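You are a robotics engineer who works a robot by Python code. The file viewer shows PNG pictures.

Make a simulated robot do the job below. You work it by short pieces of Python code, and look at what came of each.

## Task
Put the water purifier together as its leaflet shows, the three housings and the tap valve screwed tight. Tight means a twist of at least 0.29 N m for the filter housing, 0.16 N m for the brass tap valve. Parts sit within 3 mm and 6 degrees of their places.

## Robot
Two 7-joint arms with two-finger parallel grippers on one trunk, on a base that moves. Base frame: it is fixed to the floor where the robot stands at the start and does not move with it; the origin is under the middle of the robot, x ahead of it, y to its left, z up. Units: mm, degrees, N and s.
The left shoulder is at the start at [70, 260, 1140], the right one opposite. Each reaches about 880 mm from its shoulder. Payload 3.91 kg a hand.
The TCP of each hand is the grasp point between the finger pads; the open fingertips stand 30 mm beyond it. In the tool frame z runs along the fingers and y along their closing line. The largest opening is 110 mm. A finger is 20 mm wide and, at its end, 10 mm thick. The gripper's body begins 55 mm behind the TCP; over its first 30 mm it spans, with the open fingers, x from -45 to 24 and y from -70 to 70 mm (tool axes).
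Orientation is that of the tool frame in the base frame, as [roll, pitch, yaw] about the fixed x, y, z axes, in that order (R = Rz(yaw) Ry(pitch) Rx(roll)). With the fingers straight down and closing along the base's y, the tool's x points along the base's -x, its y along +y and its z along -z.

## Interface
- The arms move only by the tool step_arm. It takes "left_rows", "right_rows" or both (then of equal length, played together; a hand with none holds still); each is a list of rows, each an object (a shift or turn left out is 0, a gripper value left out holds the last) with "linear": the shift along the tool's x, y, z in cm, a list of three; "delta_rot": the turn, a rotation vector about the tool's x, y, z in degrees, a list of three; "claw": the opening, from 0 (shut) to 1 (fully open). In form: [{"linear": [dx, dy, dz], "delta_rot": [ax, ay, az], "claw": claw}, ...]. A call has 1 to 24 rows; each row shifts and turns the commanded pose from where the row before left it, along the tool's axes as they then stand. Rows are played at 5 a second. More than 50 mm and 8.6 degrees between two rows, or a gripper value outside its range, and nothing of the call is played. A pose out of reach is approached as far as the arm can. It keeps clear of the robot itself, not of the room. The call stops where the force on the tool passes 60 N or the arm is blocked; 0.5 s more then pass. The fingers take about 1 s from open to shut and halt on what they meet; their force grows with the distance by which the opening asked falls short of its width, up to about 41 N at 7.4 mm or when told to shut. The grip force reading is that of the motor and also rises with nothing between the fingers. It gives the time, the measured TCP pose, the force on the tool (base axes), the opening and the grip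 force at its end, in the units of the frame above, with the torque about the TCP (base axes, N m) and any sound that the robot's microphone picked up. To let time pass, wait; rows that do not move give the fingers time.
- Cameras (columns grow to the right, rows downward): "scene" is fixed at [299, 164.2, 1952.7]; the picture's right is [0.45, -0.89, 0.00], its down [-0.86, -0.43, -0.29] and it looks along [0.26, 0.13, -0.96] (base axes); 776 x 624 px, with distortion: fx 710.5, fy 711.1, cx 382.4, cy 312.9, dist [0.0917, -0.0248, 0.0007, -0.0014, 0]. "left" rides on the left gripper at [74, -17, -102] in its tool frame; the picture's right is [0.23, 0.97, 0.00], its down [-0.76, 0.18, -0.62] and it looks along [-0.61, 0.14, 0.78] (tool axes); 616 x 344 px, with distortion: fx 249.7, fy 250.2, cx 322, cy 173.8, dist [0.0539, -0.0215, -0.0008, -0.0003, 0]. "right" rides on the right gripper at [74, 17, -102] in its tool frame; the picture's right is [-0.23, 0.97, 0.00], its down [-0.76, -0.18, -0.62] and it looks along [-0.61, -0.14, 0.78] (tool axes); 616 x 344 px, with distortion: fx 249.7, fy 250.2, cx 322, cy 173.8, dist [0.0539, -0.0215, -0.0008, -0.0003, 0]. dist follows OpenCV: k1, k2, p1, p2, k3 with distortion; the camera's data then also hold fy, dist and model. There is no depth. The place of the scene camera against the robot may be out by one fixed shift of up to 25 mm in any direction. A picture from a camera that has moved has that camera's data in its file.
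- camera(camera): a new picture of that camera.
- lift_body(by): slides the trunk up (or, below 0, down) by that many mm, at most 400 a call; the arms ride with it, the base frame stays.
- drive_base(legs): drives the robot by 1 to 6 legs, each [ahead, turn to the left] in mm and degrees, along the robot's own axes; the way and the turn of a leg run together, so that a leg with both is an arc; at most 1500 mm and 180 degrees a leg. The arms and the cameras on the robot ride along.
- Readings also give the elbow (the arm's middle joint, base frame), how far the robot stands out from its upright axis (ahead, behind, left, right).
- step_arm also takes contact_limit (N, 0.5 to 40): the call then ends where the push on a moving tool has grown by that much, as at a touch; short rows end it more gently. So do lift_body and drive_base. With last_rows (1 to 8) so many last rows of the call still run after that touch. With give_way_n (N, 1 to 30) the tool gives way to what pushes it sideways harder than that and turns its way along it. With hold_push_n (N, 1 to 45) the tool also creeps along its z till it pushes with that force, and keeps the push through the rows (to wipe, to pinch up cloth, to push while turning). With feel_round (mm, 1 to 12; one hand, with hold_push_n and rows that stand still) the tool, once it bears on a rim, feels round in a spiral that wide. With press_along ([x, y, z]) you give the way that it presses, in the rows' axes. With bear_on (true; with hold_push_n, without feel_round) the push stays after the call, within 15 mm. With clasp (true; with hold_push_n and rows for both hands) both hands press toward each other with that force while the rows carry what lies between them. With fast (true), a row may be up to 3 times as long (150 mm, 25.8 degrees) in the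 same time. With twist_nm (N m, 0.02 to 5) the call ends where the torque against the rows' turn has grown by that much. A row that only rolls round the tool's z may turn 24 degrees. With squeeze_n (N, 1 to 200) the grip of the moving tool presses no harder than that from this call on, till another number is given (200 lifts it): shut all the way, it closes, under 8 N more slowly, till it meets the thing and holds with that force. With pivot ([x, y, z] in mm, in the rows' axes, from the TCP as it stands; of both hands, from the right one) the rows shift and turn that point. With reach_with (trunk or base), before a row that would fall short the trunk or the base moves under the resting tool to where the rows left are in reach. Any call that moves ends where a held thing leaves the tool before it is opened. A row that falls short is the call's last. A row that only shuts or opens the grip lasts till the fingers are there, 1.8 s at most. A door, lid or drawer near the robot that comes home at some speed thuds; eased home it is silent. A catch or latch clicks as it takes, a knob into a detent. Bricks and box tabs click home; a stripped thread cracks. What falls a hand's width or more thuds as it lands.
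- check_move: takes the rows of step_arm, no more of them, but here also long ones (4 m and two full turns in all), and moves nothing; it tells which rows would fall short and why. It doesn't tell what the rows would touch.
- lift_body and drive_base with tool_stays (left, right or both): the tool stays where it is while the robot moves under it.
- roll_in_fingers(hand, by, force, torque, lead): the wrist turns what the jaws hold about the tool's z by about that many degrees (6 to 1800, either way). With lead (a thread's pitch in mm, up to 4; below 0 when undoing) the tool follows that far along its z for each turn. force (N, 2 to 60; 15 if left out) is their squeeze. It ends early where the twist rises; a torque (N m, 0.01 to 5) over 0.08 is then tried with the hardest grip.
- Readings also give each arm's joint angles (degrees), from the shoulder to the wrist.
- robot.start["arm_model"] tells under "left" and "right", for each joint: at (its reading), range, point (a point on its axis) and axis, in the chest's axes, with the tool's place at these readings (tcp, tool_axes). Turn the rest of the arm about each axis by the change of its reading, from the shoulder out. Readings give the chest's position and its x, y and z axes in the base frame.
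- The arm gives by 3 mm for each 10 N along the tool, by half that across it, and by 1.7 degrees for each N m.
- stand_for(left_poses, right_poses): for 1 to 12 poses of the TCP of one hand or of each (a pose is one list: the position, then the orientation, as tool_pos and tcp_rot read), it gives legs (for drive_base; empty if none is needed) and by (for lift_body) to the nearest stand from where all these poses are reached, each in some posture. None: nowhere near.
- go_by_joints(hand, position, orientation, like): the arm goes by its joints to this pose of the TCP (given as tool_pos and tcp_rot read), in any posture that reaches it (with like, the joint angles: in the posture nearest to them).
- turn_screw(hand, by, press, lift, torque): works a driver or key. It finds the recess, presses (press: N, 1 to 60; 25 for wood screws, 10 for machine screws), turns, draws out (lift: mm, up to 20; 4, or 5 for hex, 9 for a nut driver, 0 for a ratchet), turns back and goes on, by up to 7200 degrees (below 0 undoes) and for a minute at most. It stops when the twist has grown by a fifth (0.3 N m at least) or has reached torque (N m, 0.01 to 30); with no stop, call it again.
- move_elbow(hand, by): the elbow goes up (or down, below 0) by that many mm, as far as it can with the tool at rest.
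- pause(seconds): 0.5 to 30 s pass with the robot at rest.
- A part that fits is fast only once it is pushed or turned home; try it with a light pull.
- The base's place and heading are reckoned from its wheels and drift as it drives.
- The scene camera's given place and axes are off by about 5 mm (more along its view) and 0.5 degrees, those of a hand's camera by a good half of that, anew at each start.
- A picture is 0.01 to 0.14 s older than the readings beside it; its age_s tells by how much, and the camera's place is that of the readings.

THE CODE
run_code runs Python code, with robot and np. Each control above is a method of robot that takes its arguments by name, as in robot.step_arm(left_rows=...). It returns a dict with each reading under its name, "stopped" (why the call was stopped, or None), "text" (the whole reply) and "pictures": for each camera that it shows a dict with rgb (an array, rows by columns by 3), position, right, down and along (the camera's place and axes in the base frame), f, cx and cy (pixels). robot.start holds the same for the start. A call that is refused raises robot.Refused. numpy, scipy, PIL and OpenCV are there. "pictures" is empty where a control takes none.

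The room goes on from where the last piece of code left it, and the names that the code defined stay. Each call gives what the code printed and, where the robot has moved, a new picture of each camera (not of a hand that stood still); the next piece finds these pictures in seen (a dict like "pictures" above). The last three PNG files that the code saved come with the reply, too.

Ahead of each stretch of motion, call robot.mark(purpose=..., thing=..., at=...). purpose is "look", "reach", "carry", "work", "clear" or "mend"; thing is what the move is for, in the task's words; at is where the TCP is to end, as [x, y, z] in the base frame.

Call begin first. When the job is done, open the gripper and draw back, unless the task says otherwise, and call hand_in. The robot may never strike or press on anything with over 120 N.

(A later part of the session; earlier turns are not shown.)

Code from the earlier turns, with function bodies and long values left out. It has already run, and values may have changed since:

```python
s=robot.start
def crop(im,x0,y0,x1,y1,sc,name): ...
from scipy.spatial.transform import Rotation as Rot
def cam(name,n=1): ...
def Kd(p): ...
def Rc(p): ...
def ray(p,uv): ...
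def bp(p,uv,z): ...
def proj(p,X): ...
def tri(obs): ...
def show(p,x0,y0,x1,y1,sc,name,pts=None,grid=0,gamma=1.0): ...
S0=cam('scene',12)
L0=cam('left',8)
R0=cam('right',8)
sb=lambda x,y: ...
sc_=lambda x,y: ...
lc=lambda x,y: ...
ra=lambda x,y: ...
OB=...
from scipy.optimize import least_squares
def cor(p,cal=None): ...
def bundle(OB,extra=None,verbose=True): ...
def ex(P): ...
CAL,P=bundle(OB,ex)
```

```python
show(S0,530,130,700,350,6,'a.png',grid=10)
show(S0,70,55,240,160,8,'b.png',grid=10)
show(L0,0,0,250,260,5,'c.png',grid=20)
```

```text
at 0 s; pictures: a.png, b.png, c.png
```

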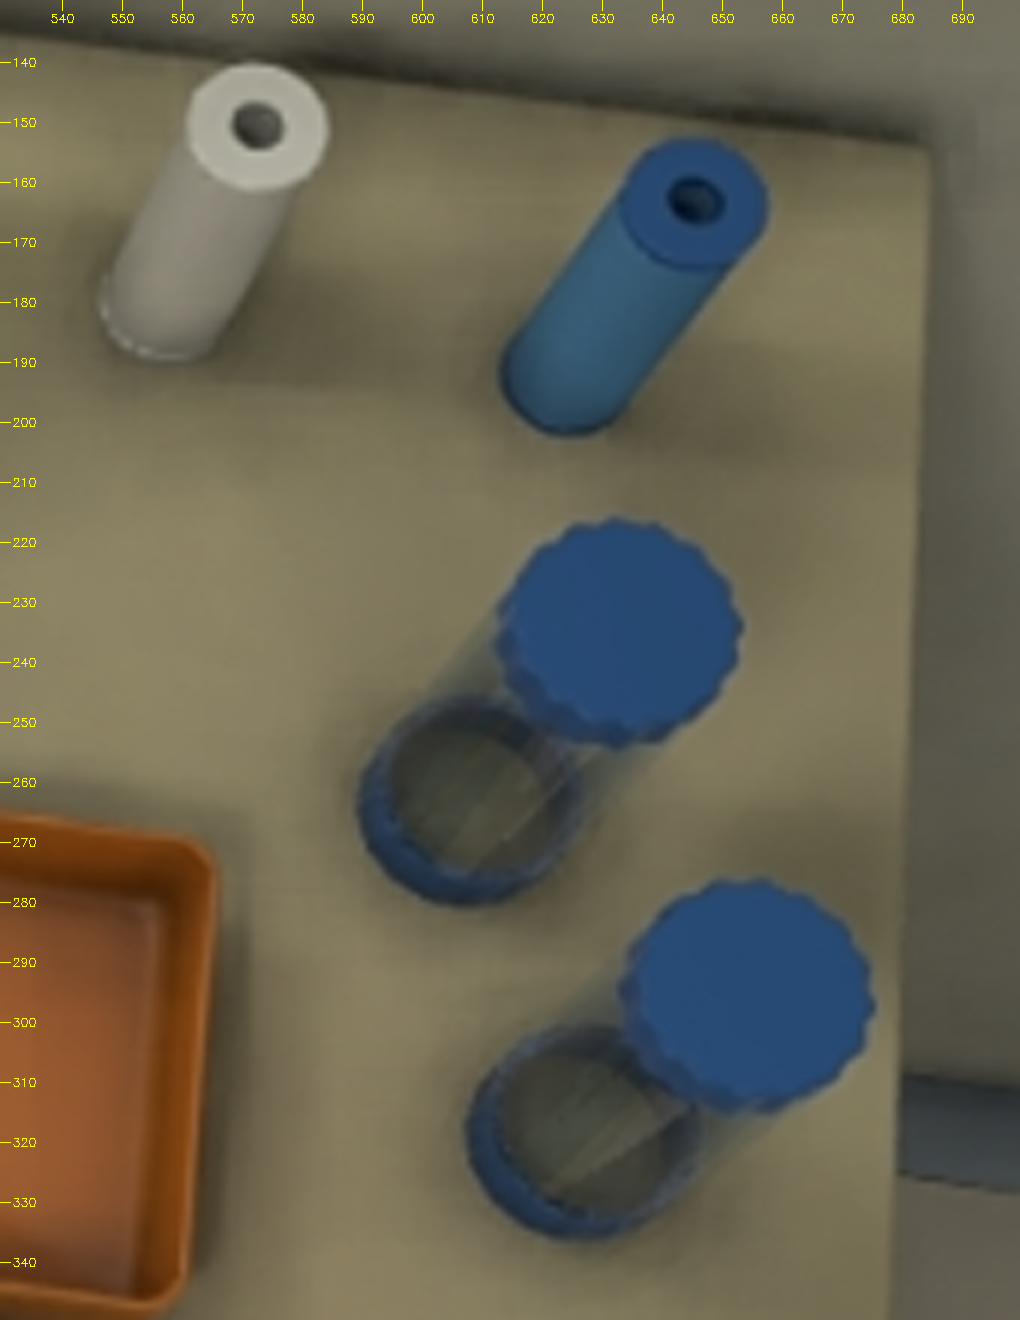

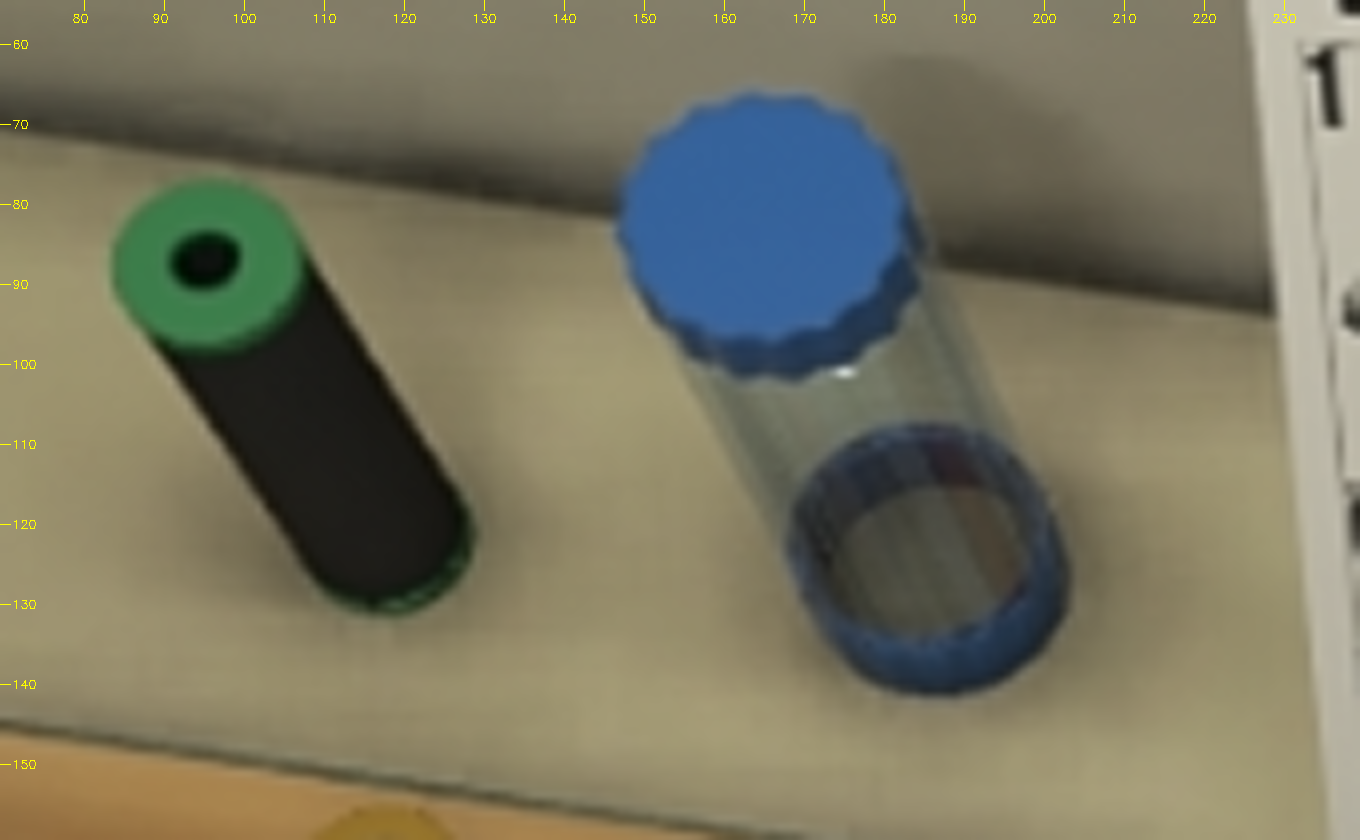

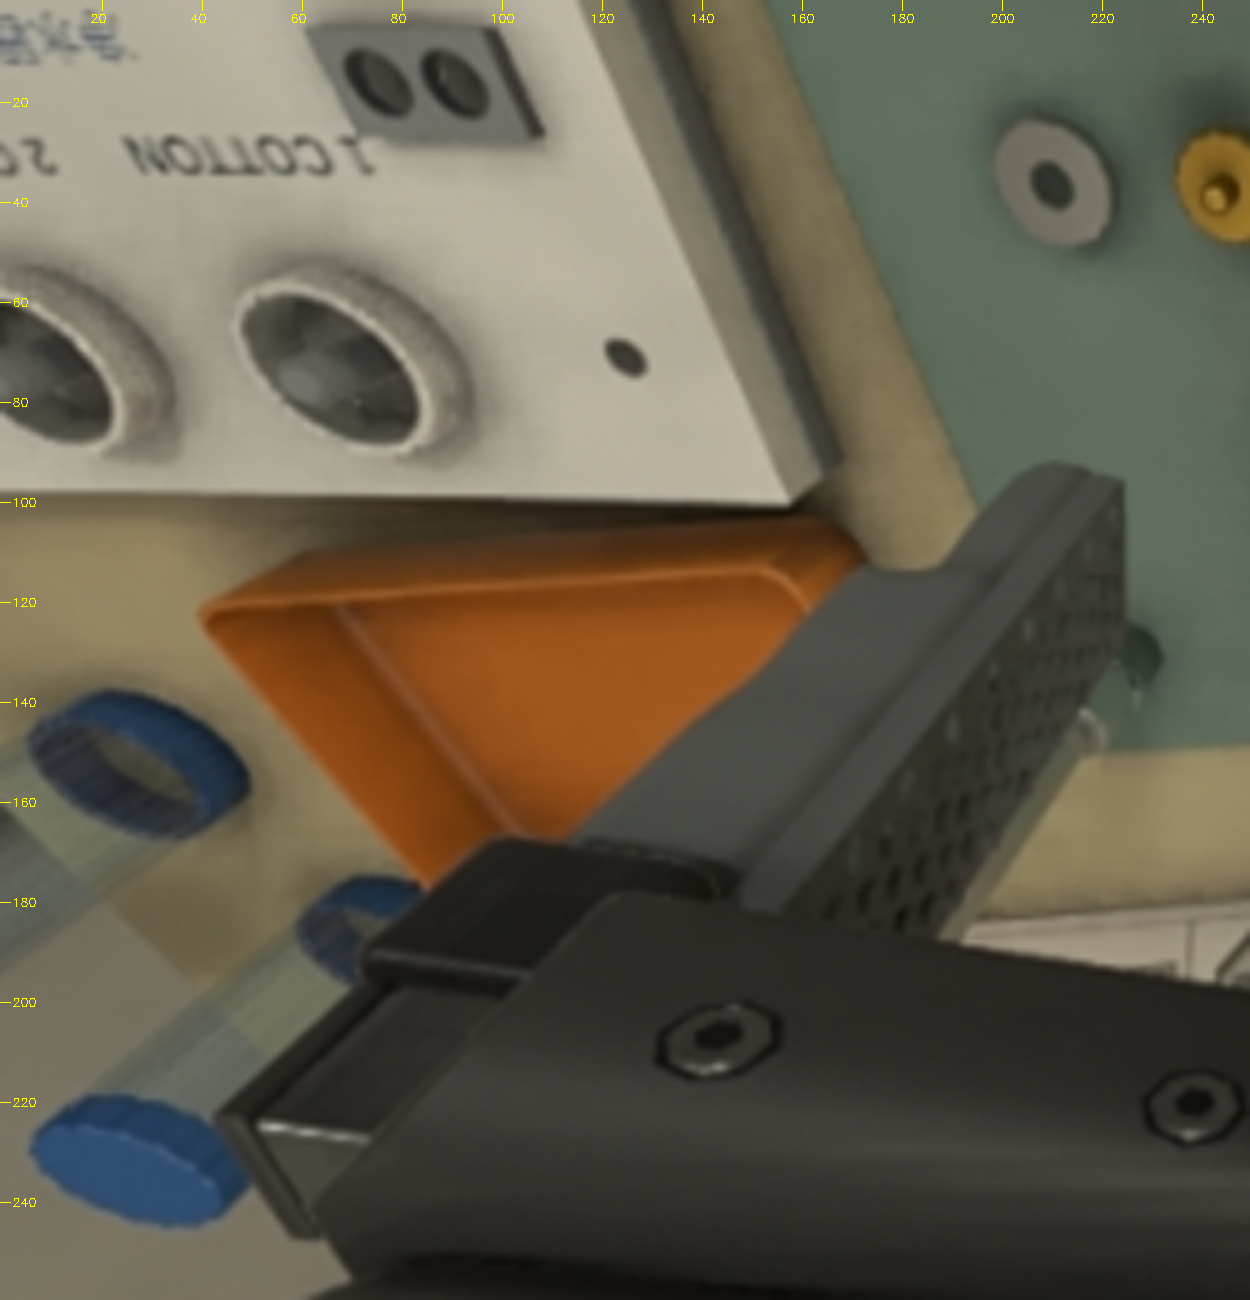

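```python
S=cor(S0);L=cor(L0);Rr=cor(R0)
sa=lambda x,y:np.array([530+x/6-.42,130+y/6-.42])
sl=lambda x,y:np.array([70+x/8-.44,55+y/8-.44])
def upright(p,top,bot,z0=805):
    B=bp(p,bot,z0); zs=np.arange(z0,z0+300,.5)
    d=[np.linalg.norm(bp(p,top,z)[:2]-B[:2]) for z in zs]; z=zs[np.argmin(d)]
    return bp(p,top,z),B,min(d)
def dia(p,a,b,z): return np.linalg.norm(bp(p,a,z)-bp(p,b,z))
for k,t,b,a1,a2 in [('white',sa(258,126),sa(163,306),sa(187,126),sa(329,126)),('blue',sa(696,201),sa(567,378),sa(622,201),sa(769,201)),
   ('hA',sa(624,626),sa(464,808),sa(503,626),sa(744,626)),('hB',sa(752,991),sa(578,1138),sa(627,991),sa(876,991)),
   ('black',sl(205,260),sl(388,537),sl(111,260),sl(300,260)),('hC',sl(762,215),sl(937,578),sl(617,215),sl(907,215))]:
    T,B,d=upright(S,t,b); print(k,T,B,round(d,1),'dia',round(dia(S,a1,a2,T[2]),1))
print('hA tri',tri([(S,sa(624,626)),(L,np.array([125/5-.4,1170/5-.4]))]))
for k,a,b,z in [('washer',sb(1063,853),sb(1184,853),813),('washer hole',sb(1101,853),sb(1146,853),813),('valve',sb(867,804),sb(971,804),830),('valve stem',sb(901,795),sb(930,795),842),
 ('cap',sb(873,537),sb(986,537),823),('capknob',sb(901,527),sb(952,527),834),('ring out',sb(871,286),sb(1083,286),814),('ring in',sb(894,286),sb(1061,286),814),('elbow',sb(618,712),sb(691,712),851),('bat',sb(339,671),sb(396,671),854),('knob',sb(553,913),sb(675,913),823),
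 ('col out',sc_(689,346),sc_(861,346),851),('col in',sc_(702,346),sc_(849,346),851),('hole_e',sc_(207,228),sc_(245,228),836),('hole_f',sc_(1296,489),sc_(1336,489),836),('hole_v',sc_(1242,720),sc_(1292,720),836),('bh',sc_(170,460),sc_(224,460),842),('cart hole',sa(232,126),sa(284,126),915)]:
    print(k,round(dia(S,a,b,z),1))
print('holder',[bp(S,sc_(*u),842) for u in [(162,410),(316,442),(301,532),(144,494)]])
for z in (840,845,850): print('monitor',z,[bp(S,sb(*u),z) for u in [(191,806),(390,825),(370,944),(171,923)]])
print('mon bottom',bp(S,sb(392,964),805.5),bp(S,sb(411,853),805.5))
print('elbow collet',bp(S,sb(549,706),843))
print('faucet base',bp(S,sb(1327,347),805.5))
print('leaflet',bp(S,[240,212],805),bp(S,[483,239],805))
print('table',[bp(S,u,805) for u in [[685,154],[674,503],[177,431],[70,71]]])
print('tray',[bp(S,u,850) for u in [[445,256],[567,270],[559,349],[436,331]]])
print('ring1',bp(L,lc(956,318),814),'cap1',bp(L,lc(965,217),834),'cap2',bp(L,lc(826,229),834))
```

```text
white [946.2 150.5 909. ] [946.3 151.2 805. ] 0.8 dia 37.7
blue [975.2  38.4 909. ] [975.3  38.2 805. ] 0.2 dia 38.2
hA [838.7  15.8 935.5] [838.8  16.2 805. ] 0.4 dia 59.5
hB [762.  -46.3 934.5] [762.  -46.5 805. ] 0.2 dia 59.8
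black [705.2 897.1 907.5] [705.  897.2 805. ] 0.3 dia 37.6
hC [751.7 784.4 938. ] [750.8 785.1 805. ] 1.2 dia 57.1
hA tri (array([841.4,  14.7, 930. ]), [array([0.1, 0.3]), array([0.2, 0.2])])
washer 32.4
washer hole 12.1
valve 27.5
valve stem 7.6
cap 30.6
capknob 13.7
ring out 59.0
ring in 46.5
elbow 19.0
bat 14.7
knob 32.0
col out 47.9
col in 40.9
hole_e 10.9
hole_f 11.0
hole_v 13.5
bh 15.2
cart hole 13.7
holder [array([483.9, 183.4, 842. ]), array([494.9, 140.8, 842. ]), array([470.2, 134.2, 842. ]), array([460.3, 178. , 842. ])]
monitor 840 [array([370.3, 524.1, 840. ]), array([388.5, 475.3, 840. ]), array([359.1, 464.3, 840. ]), array([341.5, 513. , 840. ])]
monitor 845 [array([369.9, 522.5, 845. ]), array([388. , 473.9, 845. ]), array([358.8, 463. , 845. ]), array([341.3, 511.4, 845. ])]
monitor 850 [array([369.6, 520.9, 850. ]), array([387.6, 472.5, 850. ]), array([358.5, 461.6, 850. ]), array([341.1, 509.8, 850. ])]
mon bottom [359.2 465.7 805.5] [387.4 476.1 805.5]
elbow collet [434. 453. 843.]
faucet base [624.6 317.9 805.5]
leaflet [648.8 620.4 805. ] [789.4 222.  805. ]
table [array([1089.8,  -29.4,  805. ]), array([ 520.2, -211.8,  805. ]), array([277.6, 522.8, 805. ]), array([ 754.1, 1026.1,  805. ])]
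tray [array([714.8, 263.5, 850. ]), array([779.7,  75.9, 850. ]), array([651.8,  37.6, 850. ]), array([592.9, 222.9, 850. ])]
ring1 [544.2 569.6 814. ] cap1 [472.6 546.  834. ] cap2 [498.1 467.6 834. ]
at 0 s; pictures: none, as the robot has not moved
```

```python
th=np.radians(18.3); nv=np.array([np.cos(th),np.sin(th)]); tv=np.array([-np.sin(th),np.cos(th)])
nt=lambda X:np.array([np.dot(X[:2],nv),np.dot(X[:2],tv)])
leg=bp(Rr,[297,61],0);print('leg foot',leg,nt(leg), 'scene leg',bp(S,[537,497],0),nt(bp(S,[537,497],0)))
for z in (150,250,300,350,400): print(z,[np.round(np.linalg.norm(bp(S,u,z)[:2])) for u in [[288,622],[320,578],[395,553],[460,573],[499,620]]])
AM=s['arm_model']
def fk(h,q):
    m=AM[h]; R=np.eye(3); t=np.zeros(3); pts=[];axs=[]
    for i in range(7):
        a=np.array(m['axis'][i]);a=a/np.linalg.norm(a);p=np.array(m['point'][i])
        pts.append(R@p+t);axs.append(R@a)
        Ri=Rot.from_rotvec(a*np.radians(q[i]-m['at'][i])).as_matrix()
        t=R@(p-Ri@p)+t; R=R@Ri
    return R@np.array(m['tcp'])+t, R@np.array(m['tool_axes']).T,np.array(pts),np.array(axs)
def Rdown(yaw,tilt=0,side=0):
    # yaw: heading of the camera's view; tilt>0: fingers lean ahead along that heading
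    return Rot.from_euler('z',yaw,degrees=True).as_matrix()@Rot.from_euler('y',-tilt,degrees=True).as_matrix()@Rot.from_euler('x',side,degrees=True).as_matrix()@np.diag([-1.,1,-1])
def ik(h,X,R,q0,it=80):
    q=np.array(q0,float);rg=np.array(AM[h]['range'])
    for i in range(it):
        p,Rq,pts,axs=fk(h,q)
        e=np.r_[X-p,200*Rot.from_matrix(R@Rq.T).as_rotvec()]
        if np.linalg.norm(e)<.3:break
        J=np.r_[np.cross(axs,p-pts).T,200*axs.T]
        w=np.ones(7)
        for _ in range(2):
            Jw=J*w; dq=w*(Jw.T@np.linalg.solve(Jw@Jw.T+100*np.eye(6),e))
            w=np.where(((q<=rg[:,0]+2)&(dq<0))|((q>=rg[:,1]-2)&(dq>0)),0,w)
        dq=np.degrees(dq);dq*=min(1,15/max(1e-6,abs(dq).max()));q=np.clip(q+dq,rg[:,0]+2,rg[:,1]-2)
    return q,np.linalg.norm(e)
for dz in (-250,-200,-150,-100):
  for d in (600,640,660,680,700):
    q,e=ik('left',np.array([70+d,260,dz]),Rdown(0),AM['left']['at']); print(dz,d,round(e),q)
def eul(R): return Rot.from_matrix(R).as_euler('xyz',degrees=True).tolist()
pose=lambda X,R:list(map(float,X))+eul(R)
r=robot.stand_for(left_poses=[pose([705,897,915],Rdown(40)),pose([751,785,940],Rdown(30)),pose([556,121,1000],Rdown(0)),pose([575,37,1000],Rdown(0)),pose([364,492,850],Rdown(20))],right_poses=[pose([946,151,915],Rdown(20)),pose([975,38,915],Rdown(20)),pose([543,-124,880],Rdown(10))])
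print(r['text'])
```

```text
leg foot [ 540.2 -167.9    0. ] [ 460.2 -329. ] scene leg [ 537.5 -161.1    0. ] [ 459.7 -321.7]
150 [np.float64(273.0), np.float64(280.0), np.float64(277.0), np.float64(283.0), np.float64(279.0)]
250 [np.float64(268.0), np.float64(280.0), np.float64(280.0), np.float64(282.0), np.float64(272.0)]
300 [np.float64(266.0), np.float64(280.0), np.float64(282.0), np.float64(282.0), np.float64(269.0)]
350 [np.float64(264.0), np.float64(281.0), np.float64(283.0), np.float64(281.0), np.float64(266.0)]
400 [np.float64(263.0), np.float64(281.0), np.float64(285.0), np.float64(281.0), np.float64(264.0)]
-250 600 89 [-64.  145.   45.8  92.  -43.   15.2 149.4]
-250 640 111 [-64.  145.   44.5  88.8 -39.   15.3 147.8]
-250 660 123 [-64.  145.   43.9  87.3 -37.1  15.3 147.2]
-250 680 135 [-64.  145.   44.2  86.8 -36.5  13.7 147.2]
-250 700 151 [-64.  145.   48.1  88.2 -42.2   7.5 145.7]
-200 600 77 [-64.  145.   54.1  88.8 -53.1  17.5 146.6]
-200 640 100 [-64.  145.   52.1  85.6 -48.1  17.5 145.1]
-200 660 111 [-64.  145.   51.2  84.2 -45.6  17.4 144.5]
-200 680 123 [-64.  145.   50.3  82.9 -43.2  17.2 144.1]
-200 700 135 [-64.  145.   49.5  81.7 -40.9  17.  143.7]
-150 600 94 [-64.  145.   73.3  84.8 -82.   16.6 139.4]
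-150 640 122 [-64.  145.   74.1  81.3 -82.   15.2 136.2]
-150 660 105 [-64.  145.   59.2  81.  -54.6  18.4 141.1]
-150 680 116 [-64.  145.   58.   79.7 -51.7  18.2 140.7]
-150 700 128 [-64.  145.   56.8  78.6 -48.8  18.  140.5]
-100 600 78 [-64.  145.   76.8  81.8 -82.   17.1 137.7]
-100 640 106 [-64.  145.   77.6  78.5 -82.   15.4 134.6]
-100 660 120 [-64.  145.   78.1  77.  -82.   14.6 133.1]
-100 680 135 [-64.  145.   78.5  75.6 -82.   13.7 131.8]
-100 700 151 [-64.  145.   79.   74.3 -82.   12.8 130.6]
legs: None
by: None
at 0 s; pictures: scene
```

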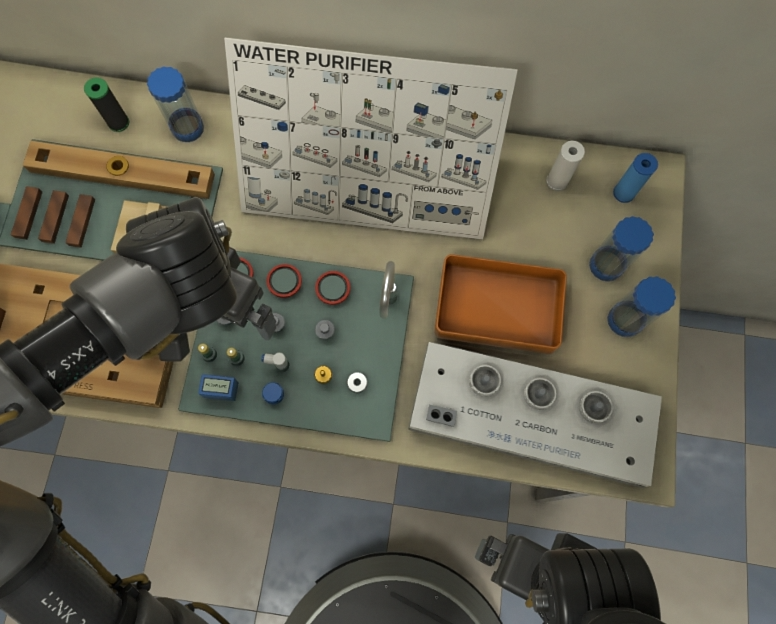

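```python
rng=np.random.default_rng(0)
def iks(h,X,R,n=25):
    rg=np.array(AM[h]['range']);out=[]
    for i in range(n):
        q,e=ik(h,np.array(X,float),R,rng.uniform(rg[:,0],rg[:,1]),60)
        if e<1: out.append(q)
    return out
import time;t=time.time()
for dz in (-300,-200,-100):
  for d in (500,600,640,660,680):
    o=iks('left',[70+d,260,dz],Rdown(0),14); print(dz,d,len(o),o[:2])
print(time.time()-t)
print(fk('left',[0]*7)[0:2], fk('left',[0]*7)[2])
```

```text
-300 500 2 [array([ 112.5,  -19.7,  145. ,   92.8,   42.3,   19. , -160.8]), array([ 111.5,  -20.9,  142.2,   92.5,   45.2,   18.3, -159.5])]
-300 600 3 [array([ 103.5,   10.7, -145. ,   59.9,  -47. ,   35.8,  146.8]), array([ 103.5,  -10.7,  145. ,   60. ,   47. ,   35.8, -146.9])]
-300 640 4 [array([  91.4,    0.4, -144.9,   22.7,  -63. ,   49.8,  124.3]), array([  91.1,   -0.1,  145. ,   21.7,   63.5,   50.2, -123.6])]
-300 660 2 [array([  62.9,    0.3,    1.6,   39.1,   -6.2, -102.1,    5.1]), array([  63. ,   -0.3,   -1.6,   39. ,    6.5, -102.1,   -5.3])]
-300 680 3 [array([ 72.4,  -0.5,  -0.3,  18.6,   4.9, -91. ,  -4.4]), array([ 72.9,  -0.9,  -0.3,  17.7,   8.1, -90.5,  -7.2])]
-200 500 3 [array([ 123.6,  -21. ,  142.1,   95.2,   49. ,   27.7, -159.8]), array([ 106.5,   30.3, -106.6,   89.5,  -82. ,   14.3,  148.1])]
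-200 600 5 [array([ 103.8,   13.7, -116.1,   48.1,  -82. ,   25.1,  123. ]), array([ 103.8,   13.7, -116.2,   48.1,  -82. ,   25.1,  123. ])]
-200 640 3 [array([  81.9,    4.7,   17.6,   13.6,  -73.4, -107.5,   65.3]), array([  79.7,   -3.3,  -22.8,   18.4,   72.4, -113. ,  -63.5])]
-200 660 3 [array([  72.3,    0. ,  -13.5,   37.4,   34.7, -113. ,  -28.4]), array([  72.3,    0. ,  -13.5,   37.4,   34.8, -113. ,  -28.5])]
-200 680 1 [array([  75.6,   -0.4,   -2.5,   30.1,    8.4, -105.8,   -7.1])]
-100 500 3 [array([ 132.6,  -20.7,  138.7,   91.7,   58.2,   38.4, -154.7]), array([ 132.2,  -21. ,  137.9,   91.6,   59.1,   38.1, -154.3])]
-100 600 4 [array([ 115.6,    7.4, -133.8,   43.8,  -82. ,   45.9,  119.6]), array([ 115.5,    7.3, -133.9,   43.7,  -82. ,   46. ,  119.6])]
-100 640 3 [array([  93.7,   -5.2,  -20.9,    5.3,   67.4, -113. ,  -61.9]), array([  93.7,   -5.2,  -20.9,    5.3,   67.5, -113. ,  -62. ])]
-100 660 4 [array([  89.9,    2.9,   17.2,   15.7,  -49. , -113. ,   43.8]), array([  89.9,   -2.9,  -17.2,   15.7,   49. , -113. ,  -43.7])]
-100 680 1 [array([  92. ,   -1.9,   -5.5,   12. ,   21.9, -105. ,  -19.5])]
6.107911109924316
(array([  69.9,  260.1, -878. ]), array([[-1., -0.,  0.],
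       [-0.,  1.,  0.],
       [-0.,  0., -1.]])) [[  69.8  187.6    0.1]
 [  69.8  259.9    0.1]
 [  69.8  259.9 -113.5]
 [ 100.9  260.  -378.4]
 [  69.9  260.  -610.4]
 [  69.8  260.  -688. ]
 [  69.9  260.  -743. ]]
at 0 s; pictures: none, as the robot has not moved
```

```python
def sf(l=None,r=None):
    kw={}
    if l:kw['left_poses']=l
    if r:kw['right_poses']=r
    o=robot.stand_for(**kw); print(o['text'].replace('\n',' | ')); return o
sf(l=[pose([751,785,945],Rdown(30))])
sf(l=[pose([751,785,945],Rdown(30)),pose([556,121,1050],Rdown(0))])
sf(r=[pose([975,38,915],Rdown(20))])
sf(r=[pose([1060,60,915],Rdown(20))])
sf(l=[pose([751,785,945],Rdown(30)),pose([556,121,1050],Rdown(0))],r=[pose([839,16,945],Rdown(20))])
sf(l=[pose([751,785,945],Rdown(30)),pose([556,121,1050],Rdown(0)),pose([705,897,900],Rdown(50,30))],r=[pose([839,16,945],Rdown(20)),pose([975,38,900],Rdown(20,30))])
print(robot.check_move(left_rows=[{'linear':[0,0,20]}])['text'])
print(robot.check_move(left_rows=[{'linear':[-10,-30,24]}])['text'])
print(robot.check_move(left_rows=[{'linear':[-25,10,10]}])['text'])
```

```text
legs: [[0.0, 45.0], [318.2, 0.0], [0.0, -45.0]] | by: 0.0
legs: [[0.0, 56.3], [270.4, 0.0], [0.0, -86.3]] | by: 0.0
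legs: [[0.0, 21.8], [403.9, 0.0], [0.0, -21.8]] | by: 0.0
legs: [[0.0, 31.0], [437.3, 0.0], [0.0, -16.0]] | by: 0.0
legs: None | by: None
legs: None | by: None
every row is in reach
left hand would fall short: row 1 (row 1: joint 1, 2 at its end (1 is at the shoulder); short by 117.0 mm and 0.0 degrees; another posture of the arm reaches the last pose; with reach_with the robot looks for a place from which the rows are in reach)
left hand would fall short: row 1 (row 1: joint 2, 5 at its end (1 is at the shoulder); short by 104.0 mm and 0.0 degrees; the last pose is in reach with the trunk moved by 50.0 mm; with reach_with the robot looks for a place from which the rows are in reach)
at 0 s; pictures: scene
```

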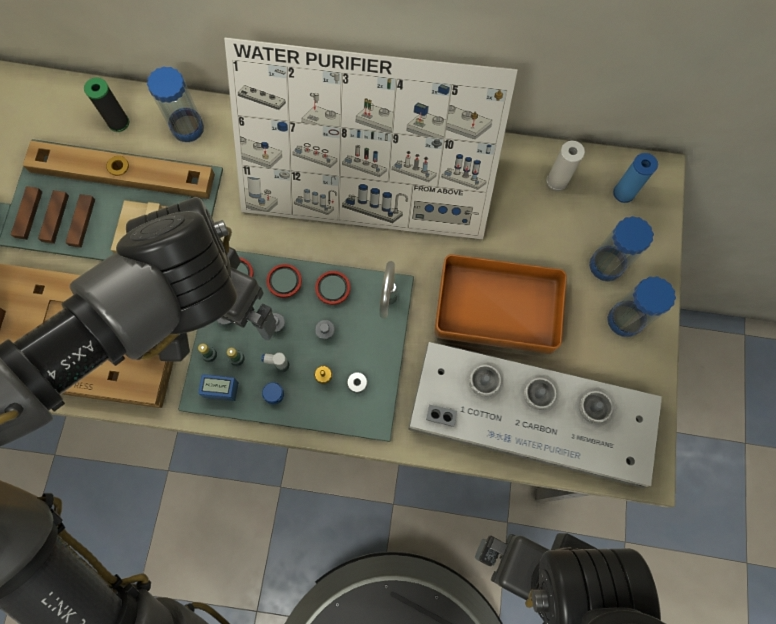

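```python
def ikm(h,X,R,q0,it=60):
    # IK that keeps away from joint ends
    q=np.array(q0,float);rg=np.array(AM[h]['range'])
    for i in range(it):
        p,Rq,pts,axs=fk(h,q)
        e=np.r_[X-p,200*Rot.from_matrix(R@Rq.T).as_rotvec()]
        J=np.r_[np.cross(axs,p-pts).T,200*axs.T]
        Jp=J.T@np.linalg.inv(J@J.T+50*np.eye(6))
        g=np.exp(-(q-rg[:,0])/12)-np.exp(-(rg[:,1]-q)/12)
        dq=np.degrees(Jp@e)+(np.eye(7)-Jp@J)@np.clip(g*12,-8,8)*(i<it-6)
        dq*=min(1,15/max(1e-6,abs(dq).max()));q=q+dq
    m=np.minimum(q-rg[:,0],rg[:,1]-q)
    return q,np.linalg.norm(e),m
seedA={'left':[45,20,-30,60,30,-90,0],'right':[45,20,30,60,-30,-90,0]}
print(fk('left',seedA['left'])[2][3:6],fk('right',seedA['right'])[2][3:6])
def test(h,X,R,st,seed=None):
    x,y,hd,z=st; Rb=Rot.from_euler('z',hd,degrees=True).as_matrix()
    return ikm(h,Rb.T@(np.array(X,float)-[x,y,z]),Rb.T@R,seed or seedA[h])
for dz in (-480,-400,-300,-200):
    for d in (250,350,450,550,600,640):
        row=[]
        for az in (-60,-30,0,30):
            a=np.radians(az);q,e,m=ikm('left',np.array([70+d*np.cos(a),260+d*np.sin(a),dz]),Rdown(0),seedA['left'],40)
            row.append('%4d j%d e%d'%(m.min(),m.argmin()+1,e))
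        print(dz,d,row)
```

```text
[[ 344.   374.8 -236.1]
 [ 575.   336.6 -239.8]
 [ 645.5  352.3 -211.7]] [[ 336.6 -404.3 -228.6]
 [ 522.7 -540.4 -187.6]
 [ 595.4 -547.5 -161.7]]
-480 250 ['   2 j6 e0', '   2 j6 e0', '   2 j6 e0', '   2 j6 e0']
-480 350 ['   2 j6 e0', '   2 j6 e0', '   2 j6 e0', '   2 j6 e0']
-480 450 ['   7 j6 e0', '   7 j6 e0', '   7 j6 e0', '   7 j6 e0']
-480 550 ['  -7 j2 e0', '   5 j2 e0', '  18 j6 e0', '  18 j6 e0']
-480 600 [' -16 j2 e0', '   1 j2 e0', '  21 j2 e0', '  28 j6 e0']
-480 640 [' -23 j2 e16', '  -3 j2 e13', '   6 j4 e13', '   0 j4 e13']
-400 250 [' -13 j6 e0', ' -13 j6 e0', ' -13 j6 e0', ' -13 j6 e0']
-400 350 [' -12 j6 e0', ' -12 j6 e0', ' -12 j6 e0', ' -12 j6 e0']
-400 450 ['  -6 j6 e0', '  -6 j6 e0', '  -6 j6 e0', '  -6 j6 e0']
-400 550 ['  -6 j2 e0', '   4 j6 e0', '   4 j6 e0', '   4 j6 e0']
-400 600 [' -15 j2 e0', '   1 j2 e0', '  13 j6 e0', '  13 j6 e0']
-400 640 [' -23 j2 e0', '  -2 j2 e0', '  21 j2 e0', '  23 j6 e0']
-300 250 [' -36 j6 e0', ' -35 j6 e0', ' -34 j6 e0', ' -32 j6 e0']
-300 350 [' -31 j6 e0', ' -31 j6 e0', ' -31 j6 e0', ' -31 j6 e0']
-300 450 [' -23 j6 e0', ' -23 j6 e0', ' -22 j6 e0', ' -22 j6 e0']
-300 550 [' -10 j6 e0', ' -11 j6 e0', ' -10 j6 e0', '  -9 j6 e0']
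-300 600 [' -17 j2 e0', '  -2 j6 e0', '  -1 j6 e0', '  -1 j6 e0']
-300 640 [' -24 j2 e0', '  -2 j2 e0', '   7 j6 e0', '   6 j6 e0']
-200 250 [' -58 j6 e0', ' -58 j6 e0', ' -58 j6 e0', ' -56 j6 e0']
-200 350 [' -49 j6 e0', ' -49 j6 e0', ' -49 j6 e0', ' -49 j6 e0']
-200 450 [' -38 j6 e0', ' -37 j6 e0', ' -36 j6 e0', ' -36 j6 e0']
-200 550 [' -23 j6 e0', ' -24 j6 e0', ' -22 j6 e0', ' -21 j6 e0']
-200 600 [' -20 j2 e0', ' -14 j6 e0', ' -13 j6 e0', ' -12 j6 e0']
-200 640 [' -27 j2 e0', '  -5 j6 e0', '  -4 j6 e0', '  -4 j6 e0']
at 0 s; pictures: none, as the robot has not moved
```

```python
for h in('left','right'):
    z=fk(h,[0]*7);print(h,z[0],np.round(z[1],2),z[2],np.round(z[3],2))
```

```text
left [  69.9  260.1 -878. ] [[-1. -0.  0.]
 [-0.  1.  0.]
 [-0.  0. -1.]] [[  69.8  187.6    0.1]
 [  69.8  259.9    0.1]
 [  69.8  259.9 -113.5]
 [ 100.9  260.  -378.4]
 [  69.9  260.  -610.4]
 [  69.8  260.  -688. ]
 [  69.9  260.  -743. ]] [[ 0. -1. -0.]
 [ 1.  0.  0.]
 [-0. -0.  1.]
 [ 0. -1. -0.]
 [ 1.  0.  0.]
 [ 0. -1. -0.]
 [-0. -0.  1.]]
right [  69.9 -260.3 -878. ] [[-1. -0.  0.]
 [-0.  1.  0.]
 [-0.  0. -1.]] [[  69.8 -188.     0. ]
 [  69.8 -260.4   -0. ]
 [  69.9 -260.4 -113.6]
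 [ 101.  -260.3 -378.4]
 [  69.9 -260.2 -610.5]
 [  69.9 -260.1 -688. ]
 [  69.9 -260.2 -743. ]] [[ 0. -1. -0.]
 [-1. -0. -0.]
 [ 0.  0. -1.]
 [ 0. -1. -0.]
 [-1. -0. -0.]
 [ 0. -1. -0.]
 [ 0.  0. -1.]]
at 0 s; pictures: none, as the robot has not moved
```

```python
Z={h:fk(h,[0]*7) for h in('left','right')}
RG=np.array(AM['left']['range'])
def fkb(h,Q):
    tcp,R0_,P0,A0=Z[h];n=len(Q);R=np.tile(np.eye(3),(n,1,1));t=np.zeros((n,3));pts=[];axs=[]
    for i in range(7):
        pts.append(R@P0[i]+t);axs.append(R@A0[i])
        Ri=Rot.from_rotvec(np.radians(Q[:,i:i+1])*A0[i]).as_matrix()
        t=np.einsum('nij,nj->ni',R,P0[i]-Ri@P0[i])+t;R=R@Ri
    return R@tcp+t,R@R0_,np.stack(pts,1),np.stack(axs,1)
def ikb(h,X,R,Q,it=70,free7=False,gain=10):
    Q=np.array(Q,float);X=np.broadcast_to(X,(len(Q),3));R=np.broadcast_to(R,(len(Q),3,3))
    for i in range(it):
        p,Rq,pts,axs=fkb(h,Q)
        e=np.c_[X-p,200*Rot.from_matrix(R@Rq.transpose(0,2,1)).as_rotvec()]
        J=np.concatenate([np.cross(axs,p[:,None]-pts),200*axs],2).transpose(0,2,1)
        Jp=J.transpose(0,2,1)@np.linalg.inv(J@J.transpose(0,2,1)+30*np.eye(6))
        g=np.exp(np.minimum(3,-(Q-RG[:,0])/10))-np.exp(np.minimum(3,-(RG[:,1]-Q)/10))
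        if free7:g[:,6]=0
        g=g/np.maximum(1,np.abs(g).max(1,keepdims=True))*gain*(1-i/it)*(i<it-6)
        dq=np.degrees(np.einsum('nij,nj->ni',Jp,e))+g-np.einsum('nij,nj->ni',Jp@J,g)
        dq*=np.minimum(1,15/np.maximum(1e-6,abs(dq).max(1,keepdims=True)));Q=Q+dq
    Q[:,6]=(Q[:,6]+180)%360-180
    m=np.minimum(Q-RG[:,0],RG[:,1]-Q)
    if free7:m=m[:,:6]
    return Q,np.linalg.norm(e,axis=1),m
SEED={'A':[45,10,0,60,0,-100,0],'B':[120,10,-100,90,-75,30,150],'B2':[120,10,-140,90,-45,30,150],'C':[-10,135,10,105,-65,40,130],'D':[70,30,-70,80,-75,-30,90]}
print({k:fk('left',v)[2][3].round() for k,v in SEED.items()})
xs=[250,350,450,550,650,720];ys=[-200,-100,0,100,260,400,550]
for dz in (-450,-300,-200,-100):
  print('dz',dz)
  G=np.array([[x,y,dz] for x in xs for y in ys],float)
  out={}
  for k,sd in SEED.items():
    Q,e,m=ikb('left',G,Rdown(0),np.tile(sd,(len(G),1)),free7=True);out[k]=np.where(e<2,m.min(1),-99).reshape(len(xs),-1)
  for i,x in enumerate(xs): print(x,' | '.join(k+' '+' '.join('%3d'%v for v in out[k][i]) for k in SEED))
```

```text
{'A': array([ 355.,  326., -241.]), 'B': array([400., 296., 185.]), 'B2': array([407., 306., 168.]), 'C': array([147., 524., 262.]), 'D': array([ 395.,  424., -107.])}
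dz -450
250 A   0   0  -3  -2   0  -2  -2 | B -12  -1   9  14   6  12  31 | B2 -13  -1   9  14   6  12  27 | C -80 -66 -53 -39 -25 -15  31 | D -11   0   9  14   6  12  31
350 A  -4   3  -1  -3  -3  -3   0 | B -11   4  16  21  21  26  31 | B2 -11   3  16  22  20  26  28 | C -75 -58 -43 -28 -18 -11  -5 | D  -9   4  17  20  19  17  21
450 A  -9   3   3   0  -1   0   5 | B -20   4  18  24  25  26  29 | B2 -20   3  18  24  25  27  27 | C -78 -57 -40 -26 -17 -12 -11 | D -10   4  18  20  19  17  17
550 A -99  -1   7   7   5   7  14 | B -99  -8  14  24  26  27  28 | B2 -99  -8  13  25  25  26  25 | C -99 -64 -45 -30 -19 -16 -20 | D -99   0  12  17  18  17  15
650 A -99 -99   3  12  17  21 -99 | B -99 -99 -30   9  24  20 -99 | B2 -99 -99 -30   9  22  19 -99 | C -99 -99 -56 -43 -25 -26 -99 | D -99 -99   4  17  10  22 -99
720 A -99 -99 -99 -99 -99 -99 -99 | B -99 -99 -99 -99 -99 -99 -99 | B2 -99 -99 -99 -99 -99 -99 -99 | C -99 -99 -99 -99 -99 -99 -99 | D -99 -99 -99 -99 -99 -99 -99
dz -300
250 A -16 -26 -33 -37 -40 -38 -31 | B -14  -3   6  -4 -16  -8   4 | B2 -15  -3   6  -4 -15  -8   0 | C -73 -60 -48 -37 -15  -6  15 | D -14  -3   6  -4 -19  -9  15
350 A -11 -20 -28 -32 -35 -33 -26 | B -10   3  16  11   2   9   4 | B2 -10   3  15  11   2   9   4 | C -68 -52 -37 -23  -1   9  28 | D  -9   3  16  11   2   9   0
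450 A -11 -13 -20 -25 -28 -25 -18 | B -12   5  19  23  20  16  12 | B2 -12   5  19  25  21  17  12 | C -69 -50 -34 -20  -2   8  15 | D -12   5  20  21  18  14   9
550 A -15  -2 -10 -15 -18 -15  -7 | B -20   0  17  22  21  18  15 | B2 -20   0  16  23  22  19  16 | C -76 -57 -38 -23  -7   1   2 | D -20   0  17  19  18  15  12
650 A -99  -7   3  -1  -4  -2   9 | B -99 -35   2  19  19  17  -6 | B2 -99 -35   2  19  20  18  -6 | C -99 -64 -52 -36 -17  -9 -12 | D -99  -7   2  11  15  12  -6
720 A -99 -99 -99  10   9  14 -99 | B -99 -99 -99 -21  -7 -18 -99 | B2 -99 -99 -99 -21  -7 -18 -99 | C -99 -99 -99 -46 -31 -20 -99 | D -99 -99 -99 -21  -7 -18 -99
dz -200
250 A -29 -42 -53 -64 -75 -65 -49 | B -11   0   6  -9 -23 -16 -19 | B2 -12   0   6  -8 -20 -15 -26 | C -68 -56 -44 -31 -21 -11  11 | D -11   0   6 -10 -27 -18  11
350 A -23 -35 -44 -52 -58 -53 -41 | B  -8   5  19   7  -1   5  -9 | B2  -8   5  18   7  -1   5  -8 | C -65 -49 -35 -20  -1   5  25 | D  -8   6  19   7  -1   5 -18
450 A -14 -25 -34 -40 -44 -41 -31 | B -11   6  21  24  19  12   4 | B2 -11   6  20  26  20  12   4 | C -67 -48 -33 -18   1  13  20 | D -11   6  21  21  17  11   2
550 A -17 -13 -22 -28 -31 -28 -19 | B -18   0  17  22  19  14   8 | B2 -18   0  16  23  19  14   8 | C -74 -55 -37 -22  -4   5   9 | D -19   0  17  20  17  13   8
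650 A -99  -7  -5 -12 -16 -13  -2 | B -99 -22   3  17  16  12 -14 | B2 -99 -22   3  16  16  12 -14 | C -99 -64 -51 -35 -17  -8  -6 | D -99 -22   3  11  14   9 -14
720 A -99 -99 -99   4  -1   2 -99 | B -99 -99 -99 -18  -9 -20 -99 | B2 -99 -99 -99 -18  -9 -20 -99 | C -99 -99 -99 -46 -31 -21 -99 | D -99 -99 -99 -18  -9 -20 -99
dz -100
250 A -41 -55 -69 -84 -100 -87 -64 | B  -6   6   9  -5 -18 -12 -43 | B2  -6   6   9  -5 -16 -12 -44 | C -63 -49 -36 -21 -16  -8  14 | D  -7   6   9  -6 -21 -13 -42
350 A -33 -46 -58 -68 -76 -69 -54 | B  -6   9  23  10   1   4 -13 | B2  -6   9  23  10   1   4 -13 | C -62 -46 -32 -16   1   8  17 | D  -6   9  23  10   1   2 -30
450 A -22 -35 -45 -53 -58 -54 -42 | B -10   7  22  24  18   8  -1 | B2 -10   7  21  27  18   8  -1 | C -66 -48 -32 -17   1  11  14 | D -11   7  22  21  16   7  -3
550 A -19 -21 -31 -38 -42 -39 -28 | B -17   0  16  21  16   9   1 | B2 -17   0  15  22  17   9   1 | C -72 -56 -39 -23  -5   2   5 | D -17  -1  16  19  15   9   1
650 A -99  -8 -12 -20 -25 -21  -9 | B -99 -22  -3  10  10   4 -30 | B2 -99 -22  -3  10  10   4 -30 | C -99 -63 -52 -39 -21 -13  -9 | D -99 -22  -3  10   9   4 -30
720 A -99 -99 -99  -1  -8  -3 -99 | B -99 -99 -99 -23 -20 -30 -99 | B2 -99 -99 -99 -23 -20 -30 -99 | C -99 -99 -99 -46 -33 -22 -99 | D -99 -99 -99 -23 -20 -30 -99
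at 0 s; pictures: none, as the robot has not moved
```

```python
def margins(h,poses,st,seed='B',free7=False,it=50):
    x,y,hd,z=st;Rb=Rot.from_euler('z',hd,degrees=True).as_matrix()
    X=np.array([Rb.T@(np.array(p[0],float)-[x,y,z]) for p in poses]);R=np.array([Rb.T@p[1] for p in poses])
    sd=np.array(SEED[seed] if isinstance(seed,str) else seed,float)
    if h=='right' and isinstance(seed,str): sd=sd*[1,1,1,1,1,1,1]
    Q,e,m=ikb(h,X,R,np.tile(sd,(len(X),1)),it=it,free7=free7)
    return np.where(e<2,m.min(1),-99),Q
Y=-77
P1=[([443,425,865],Rdown(Y)),([406,540,865],Rdown(Y)),([364,492,850],Rdown(Y)),([544,570,837],Rdown(Y)),([544,570,950],Rdown(Y)),([541,189,890],Rdown(Y)),([477,159,880],Rdown(Y)),([543,-124,870],Rdown(Y)),([543,-124,950],Rdown(Y)),([594,-47,868],Rdown(Y)),([594,-47,1020],Rdown(Y)),([609,-114,865],Rdown(Y)),([609,-114,1080],Rdown(Y))]
for st in [(0,0,0,1290),(0,0,-10,1290),(0,0,-15,1290),(0,0,-20,1290),(0,0,-25,1290),(0,0,-15,1240),(0,0,-15,1340),(0,0,-20,1190),(0,0,-20,1140),(50,-10,-15,1290),(60,-15,-20,1290),(60,-15,-20,1240)]:
    m,Q=margins('left',P1,st);print(st,m.round())
print(margins('left',P1,(0,0,-20,1270))[1])
```

```text
(0, 0, 0, 1290) [ 26.  27.  28.  23.  20.  25.  25. -10.  -6.  -2.   5. -99. -10.]
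(0, 0, -10, 1290) [27. 27. 28. 26. 17. 25. 24.  9. 12. 19. 22.  1.  9.]
(0, 0, -15, 1290) [28. 26. 26. 26. 14. 24. 23. 17. 19. 25. 23. 13. 18.]
(0, 0, -20, 1290) [28. 23. 22. 26. 11. 23. 23. 25. 24. 25. 22. 23. 21.]
(0, 0, -25, 1290) [26. 20. 15. 24.  9. 23. 20. 25. 24. 26. 22. 25. 21.]
(0, 0, -15, 1240) [18. 17. 22. 26.  5. 21. 21. 19. 20. 24. 22. 16. 17.]
(0, 0, -15, 1340) [29. 26. 26. 26. 24. 27. 27. 15. 18. 25. 23.  8. 18.]
(0, 0, -20, 1190) [  5.  12.  15.  14. -12.  17.  14.  23.  23.  23.  21.  23.  18.]
(0, 0, -20, 1140) [ -6.   7.  11.   2. -22.  15.  11.  23.  22.  22.  20.  22.  15.]
(50, -10, -15, 1290) [26. 23. 23. 26. 11. 23. 19. 20. 21. 26. 23. 20. 22.]
(60, -15, -20, 1290) [23. 19. 14. 24.  9. 22. 13. 25. 24. 26. 23. 25. 23.]
(60, -15, -20, 1240) [18. 20. 21. 25. -1. 17.  6. 24. 24. 24. 22. 24. 22.]
[[  84.6   90.6 -118.2  115.7  -59.1  -13.8   54.2]
 [  89.4  104.8 -121.3  104.5  -58.9   -7.4   30.5]
 [  83.   105.  -124.   116.4  -51.7  -15.1   38.5]
 [  80.8   82.  -121.2   71.6  -50.8   10.5   26.7]
 [ 106.2   89.7 -118.5   77.4  -78.     2.7   21. ]
 [  93.3   50.4 -121.5  111.2  -62.    -8.1   91.2]
 [  90.4   46.2 -121.7  122.4  -62.6  -16.   105.2]
 [  89.4    2.3 -121.2   75.4  -59.5    7.   108.2]
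 [  99.9    3.5 -121.2   83.3  -60.6   13.2  113.5]
 [  89.6   12.8 -121.9   76.8  -58.6    6.6   99. ]
 [ 109.    14.4 -123.4   88.2  -62.1   19.2  106.1]
 [  87.4    1.  -123.3   58.2  -59.5   14.5   95. ]
 [ 113.7    3.  -125.7   72.8  -63.6   32.4  103. ]]
at 0 s; pictures: none, as the robot has not moved
```

```python
from scipy.spatial.transform import Slerp
ST={'r':robot.start}
def upd(r,quiet=False,hands=('left','right')):
    ST['r']=r
    if not quiet:
        print('t',r.get('time_s'),'stopped:',r.get('stopped'))
        for h in hands:
            if h+'_tool_pos' in r: print(' ',h,r[h+'_tool_pos'],r[h+'_tcp_rot'],'F',r[h+'_wrist_force'],'M',r[h+'_moment'],'open',r[h+'_opening'],'gf',r[h+'_gripper_force'],'q',np.round(r[h+'_joint angles']).astype(int).tolist())
        known=('time_s','left_','right_','trunk','robot x','stands out','chest')
        for l in r['text'].split('\n'):
            if l.strip() and not l.startswith(known): print('  >',l)
    return r
def cur(h):
    r=ST['r'];return np.array(r[h+'_tool_pos'],float),Rot.from_euler('xyz',r[h+'_tcp_rot'],degrees=True).as_matrix()
robot.mark(purpose='reach',thing='inlet elbow',at=[443,425,940])
upd(robot.lift_body(by=180,tool_stays='left'))
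r=upd(robot.drive_base(legs=[[0,-17]],tool_stays='left'));print(r['text'])
```

```text
t 3.2 stopped: None
  left [436.6, 459.5, 1118.4] [-179.9, 0.0, 180.0] F [0.3, 0.5, 0.1] M [0.01, -0.02, -0.03] open 109.8 gf 0.1 q [-36, 130, 17, 116, -53, 18, 141]
  right [318.1, 7.0, 1341.3] [-179.9, 0.0, 180.0] F [0.4, 0.4, -0.2] M [-0.02, -0.01, 0.04] open 110.1 gf 0.0 q [133, 2, -76, 112, -84, 45, -152]
t 6.5 stopped: None
  left [439.0, 457.5, 1119.5] [179.9, 0.2, 179.5] F [-0.6, 0.1, 1.2] M [0.02, -0.03, -0.03] open 109.8 gf 0.1 q [14, 114, -27, 125, -67, 13, 136]
  right [304.0, -88.8, 1341.9] [180.0, -0.2, 162.3] F [-0.2, 0.0, 0.7] M [0.01, -0.01, 0.0] open 110.1 gf 0.2 q [133, 2, -76, 112, -84, 45, -151]
time_s: 6.5
left_tool_pos: [439.0, 457.5, 1119.5]
left_tcp_rot: [179.9, 0.2, 179.5]
left_wrist_force: [-0.6, 0.1, 1.2]
left_moment: [0.02, -0.03, -0.03]
left_opening: 109.8
left_gripper_force: 0.1
left_joint angles: [14.3, 114.5, -27.4, 125.1, -66.7, 12.6, 135.8]
left_elbow: [244.6, 564.4, 1468.9]
right_tool_pos: [304.0, -88.8, 1341.9]
right_tcp_rot: [180.0, -0.2, 162.3]
right_wrist_force: [-0.2, 0.0, 0.7]
right_moment: [0.01, -0.01, 0.0]
right_opening: 110.1
right_gripper_force: 0.2
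right_joint angles: [132.7, 1.8, -76.5, 112.2, -83.6, 44.6, -151.4]
right_elbow: [255.9, -330.6, 1583.5]
trunk travel left (down, up): [-831.0, 109.0]
robot x, y, heading: [-2.8, 1.9, -17.7]
stands out: [426.0, 284.0, 689.0, 323.0]
chest position: [-0.3, 0.5, 1320.7]
chest axes: [[0.954, -0.2998, 0.0002], [0.2998, 0.954, -0.0004], [-0.0001, 0.0004, 1.0]]
at 7 s; pictures: scene, right, left
```

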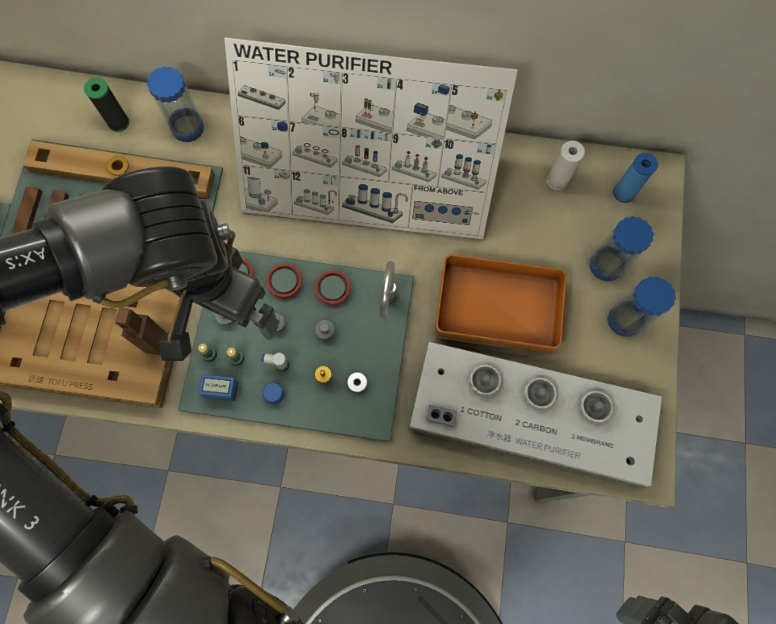

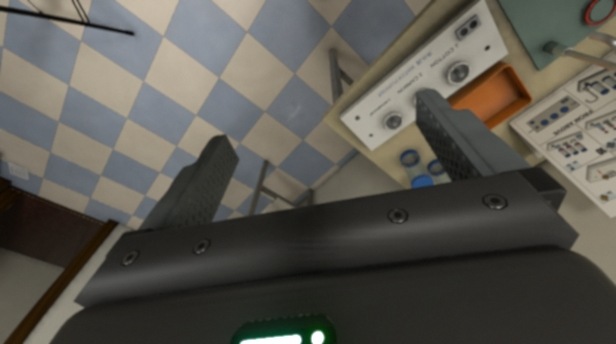

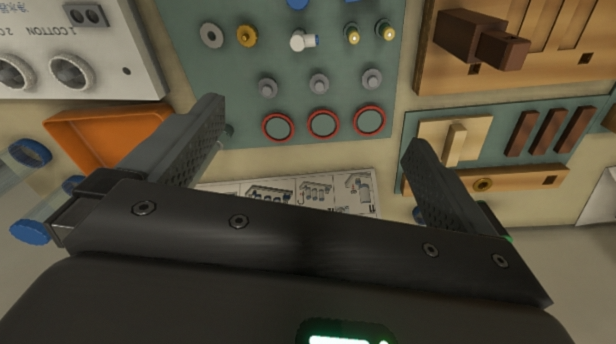

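```python
def plan(h,wps,claw=None,v=42,w=8.0,blend=30,ease=True,start=None,cl0=None):
    """wps: list of (pos,R or None). Rows along a corner-rounded path."""
    p0,R0=start or cur(h)
    Ps=[p0];Rs=[R0]
    for p,R in wps: Ps.append(np.array(p,float));Rs.append(Rs[-1] if R is None else R)
    n=len(Ps)-1;Ls=[np.linalg.norm(Ps[i+1]-Ps[i]) for i in range(n)]
    u=np.linspace(0,n,n*300+1);pts=np.array([np.interp(u,range(n+1),np.array(Ps)[:,k]) for k in range(3)]).T
    for i in range(1,n):
        b=min(blend,Ls[i-1]*.5,Ls[i]*.5)
        if b<.5: continue
        a0=i-b/Ls[i-1];a1=i+b/Ls[i];A=Ps[i]+(Ps[i-1]-Ps[i])*b/Ls[i-1];B=Ps[i]+(Ps[i+1]-Ps[i])*b/Ls[i]
        m=(u>=a0)&(u<=a1);t=np.interp(u[m],[a0,i,a1],[0,.5,1])[:,None]
        pts[m]=(1-t)**2*A+2*t*(1-t)*Ps[i]+t**2*B
    sl_=Slerp(range(n+1),Rot.from_matrix(np.array(Rs)));RR=sl_(u)
    c=np.maximum(np.linalg.norm(np.diff(pts,axis=0),axis=1)/v,np.degrees((RR[:-1].inv()*RR[1:]).magnitude())/w)+1e-9
    c=np.r_[0,np.cumsum(c)];T=c[-1]
    N=max(1,int(np.ceil(T+(1.0 if ease and T>.5 else 0))))
    wt=np.ones(N)
    if ease and N>2: wt[0]=.55;wt[-1]=.45
    uu=np.interp(np.cumsum(wt)/wt.sum()*T,c,u)
    rows=[];pp,Rp=p0,R0
    o0=(ST['r'][h+'_opening'] if cl0 is None else cl0)
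    for j,x in enumerate(uu):
        p=np.array([np.interp(x,u,pts[:,k]) for k in range(3)]);R=sl_(min(x,n)).as_matrix()
        row={'linear':(Rp.T@(p-pp)/10).tolist(),'delta_rot':np.degrees(Rot.from_matrix(Rp.T@R).as_rotvec()).tolist()}
        if claw is not None and j==0: row['claw']=float(np.clip(claw/110,0,1))
        rows.append(row);pp,Rp=p,R
    return rows
def chk(h,rows):
    # merge rows so that at most 24 are checked
    if len(rows)>24:
        k=int(np.ceil(len(rows)/24));m=[]
        for i in range(0,len(rows),k):
            R=np.eye(3);t=np.zeros(3)
            for r in rows[i:i+k]:
                t=t+R@np.array(r.get('linear',[0,0,0]));R=R@Rot.from_rotvec(np.radians(r.get('delta_rot',[0,0,0]))).as_matrix()
            m.append({'linear':t.tolist(),'delta_rot':np.degrees(Rot.from_matrix(R).as_rotvec()).tolist()})
        rows=m
    return robot.check_move(**{h+'_rows':rows})['text']
def step(h,rows,quiet=False,**kw):
    for i in range(0,len(rows),24):
        r=robot.step_arm(**{h+'_rows':rows[i:i+24]},**kw)
        last=i+24>=len(rows) or r['stopped']
        upd(r,quiet=quiet or not last,hands=(h,))
        if r['stopped']: break
    return r
def go(h,wps,claw=None,check=True,v=42,w=8.0,blend=30,quiet=False,**kw):
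    rows=plan(h,wps,claw,v=v,w=w,blend=blend)
    if check:
        t=chk(h,rows)
        if not t.startswith('every row'): raise RuntimeError(t)
    return step(h,rows,quiet=quiet,**kw)
def snap(h,n=6):
    p=cam(h,n);p['name']=h
    if h!='scene': p['tcp'],p['Rt']=cur(h)
    return p
L1=snap('left')
robot.mark(purpose='reach',thing='inlet elbow',at=[443,425,930])
go('left',[([443,425,930],Rdown(-71))],claw=45)
L2=snap('left')
show(L2,100,0,500,230,4,'a.png',grid=20)
```

```text
t 9.1 stopped: None
  left [443.1, 424.9, 930.3] [-179.9, 0.1, 109.2] F [-0.2, 0.0, -0.5] M [0.02, 0.0, -0.01] open 44.8 gf 0.1 q [1, 85, -25, 116, -70, -14, 61]
  > left joints allow a turn about the tool's z of: [230.0, -110.0]
at 9 s; pictures: scene, left, a.png
```

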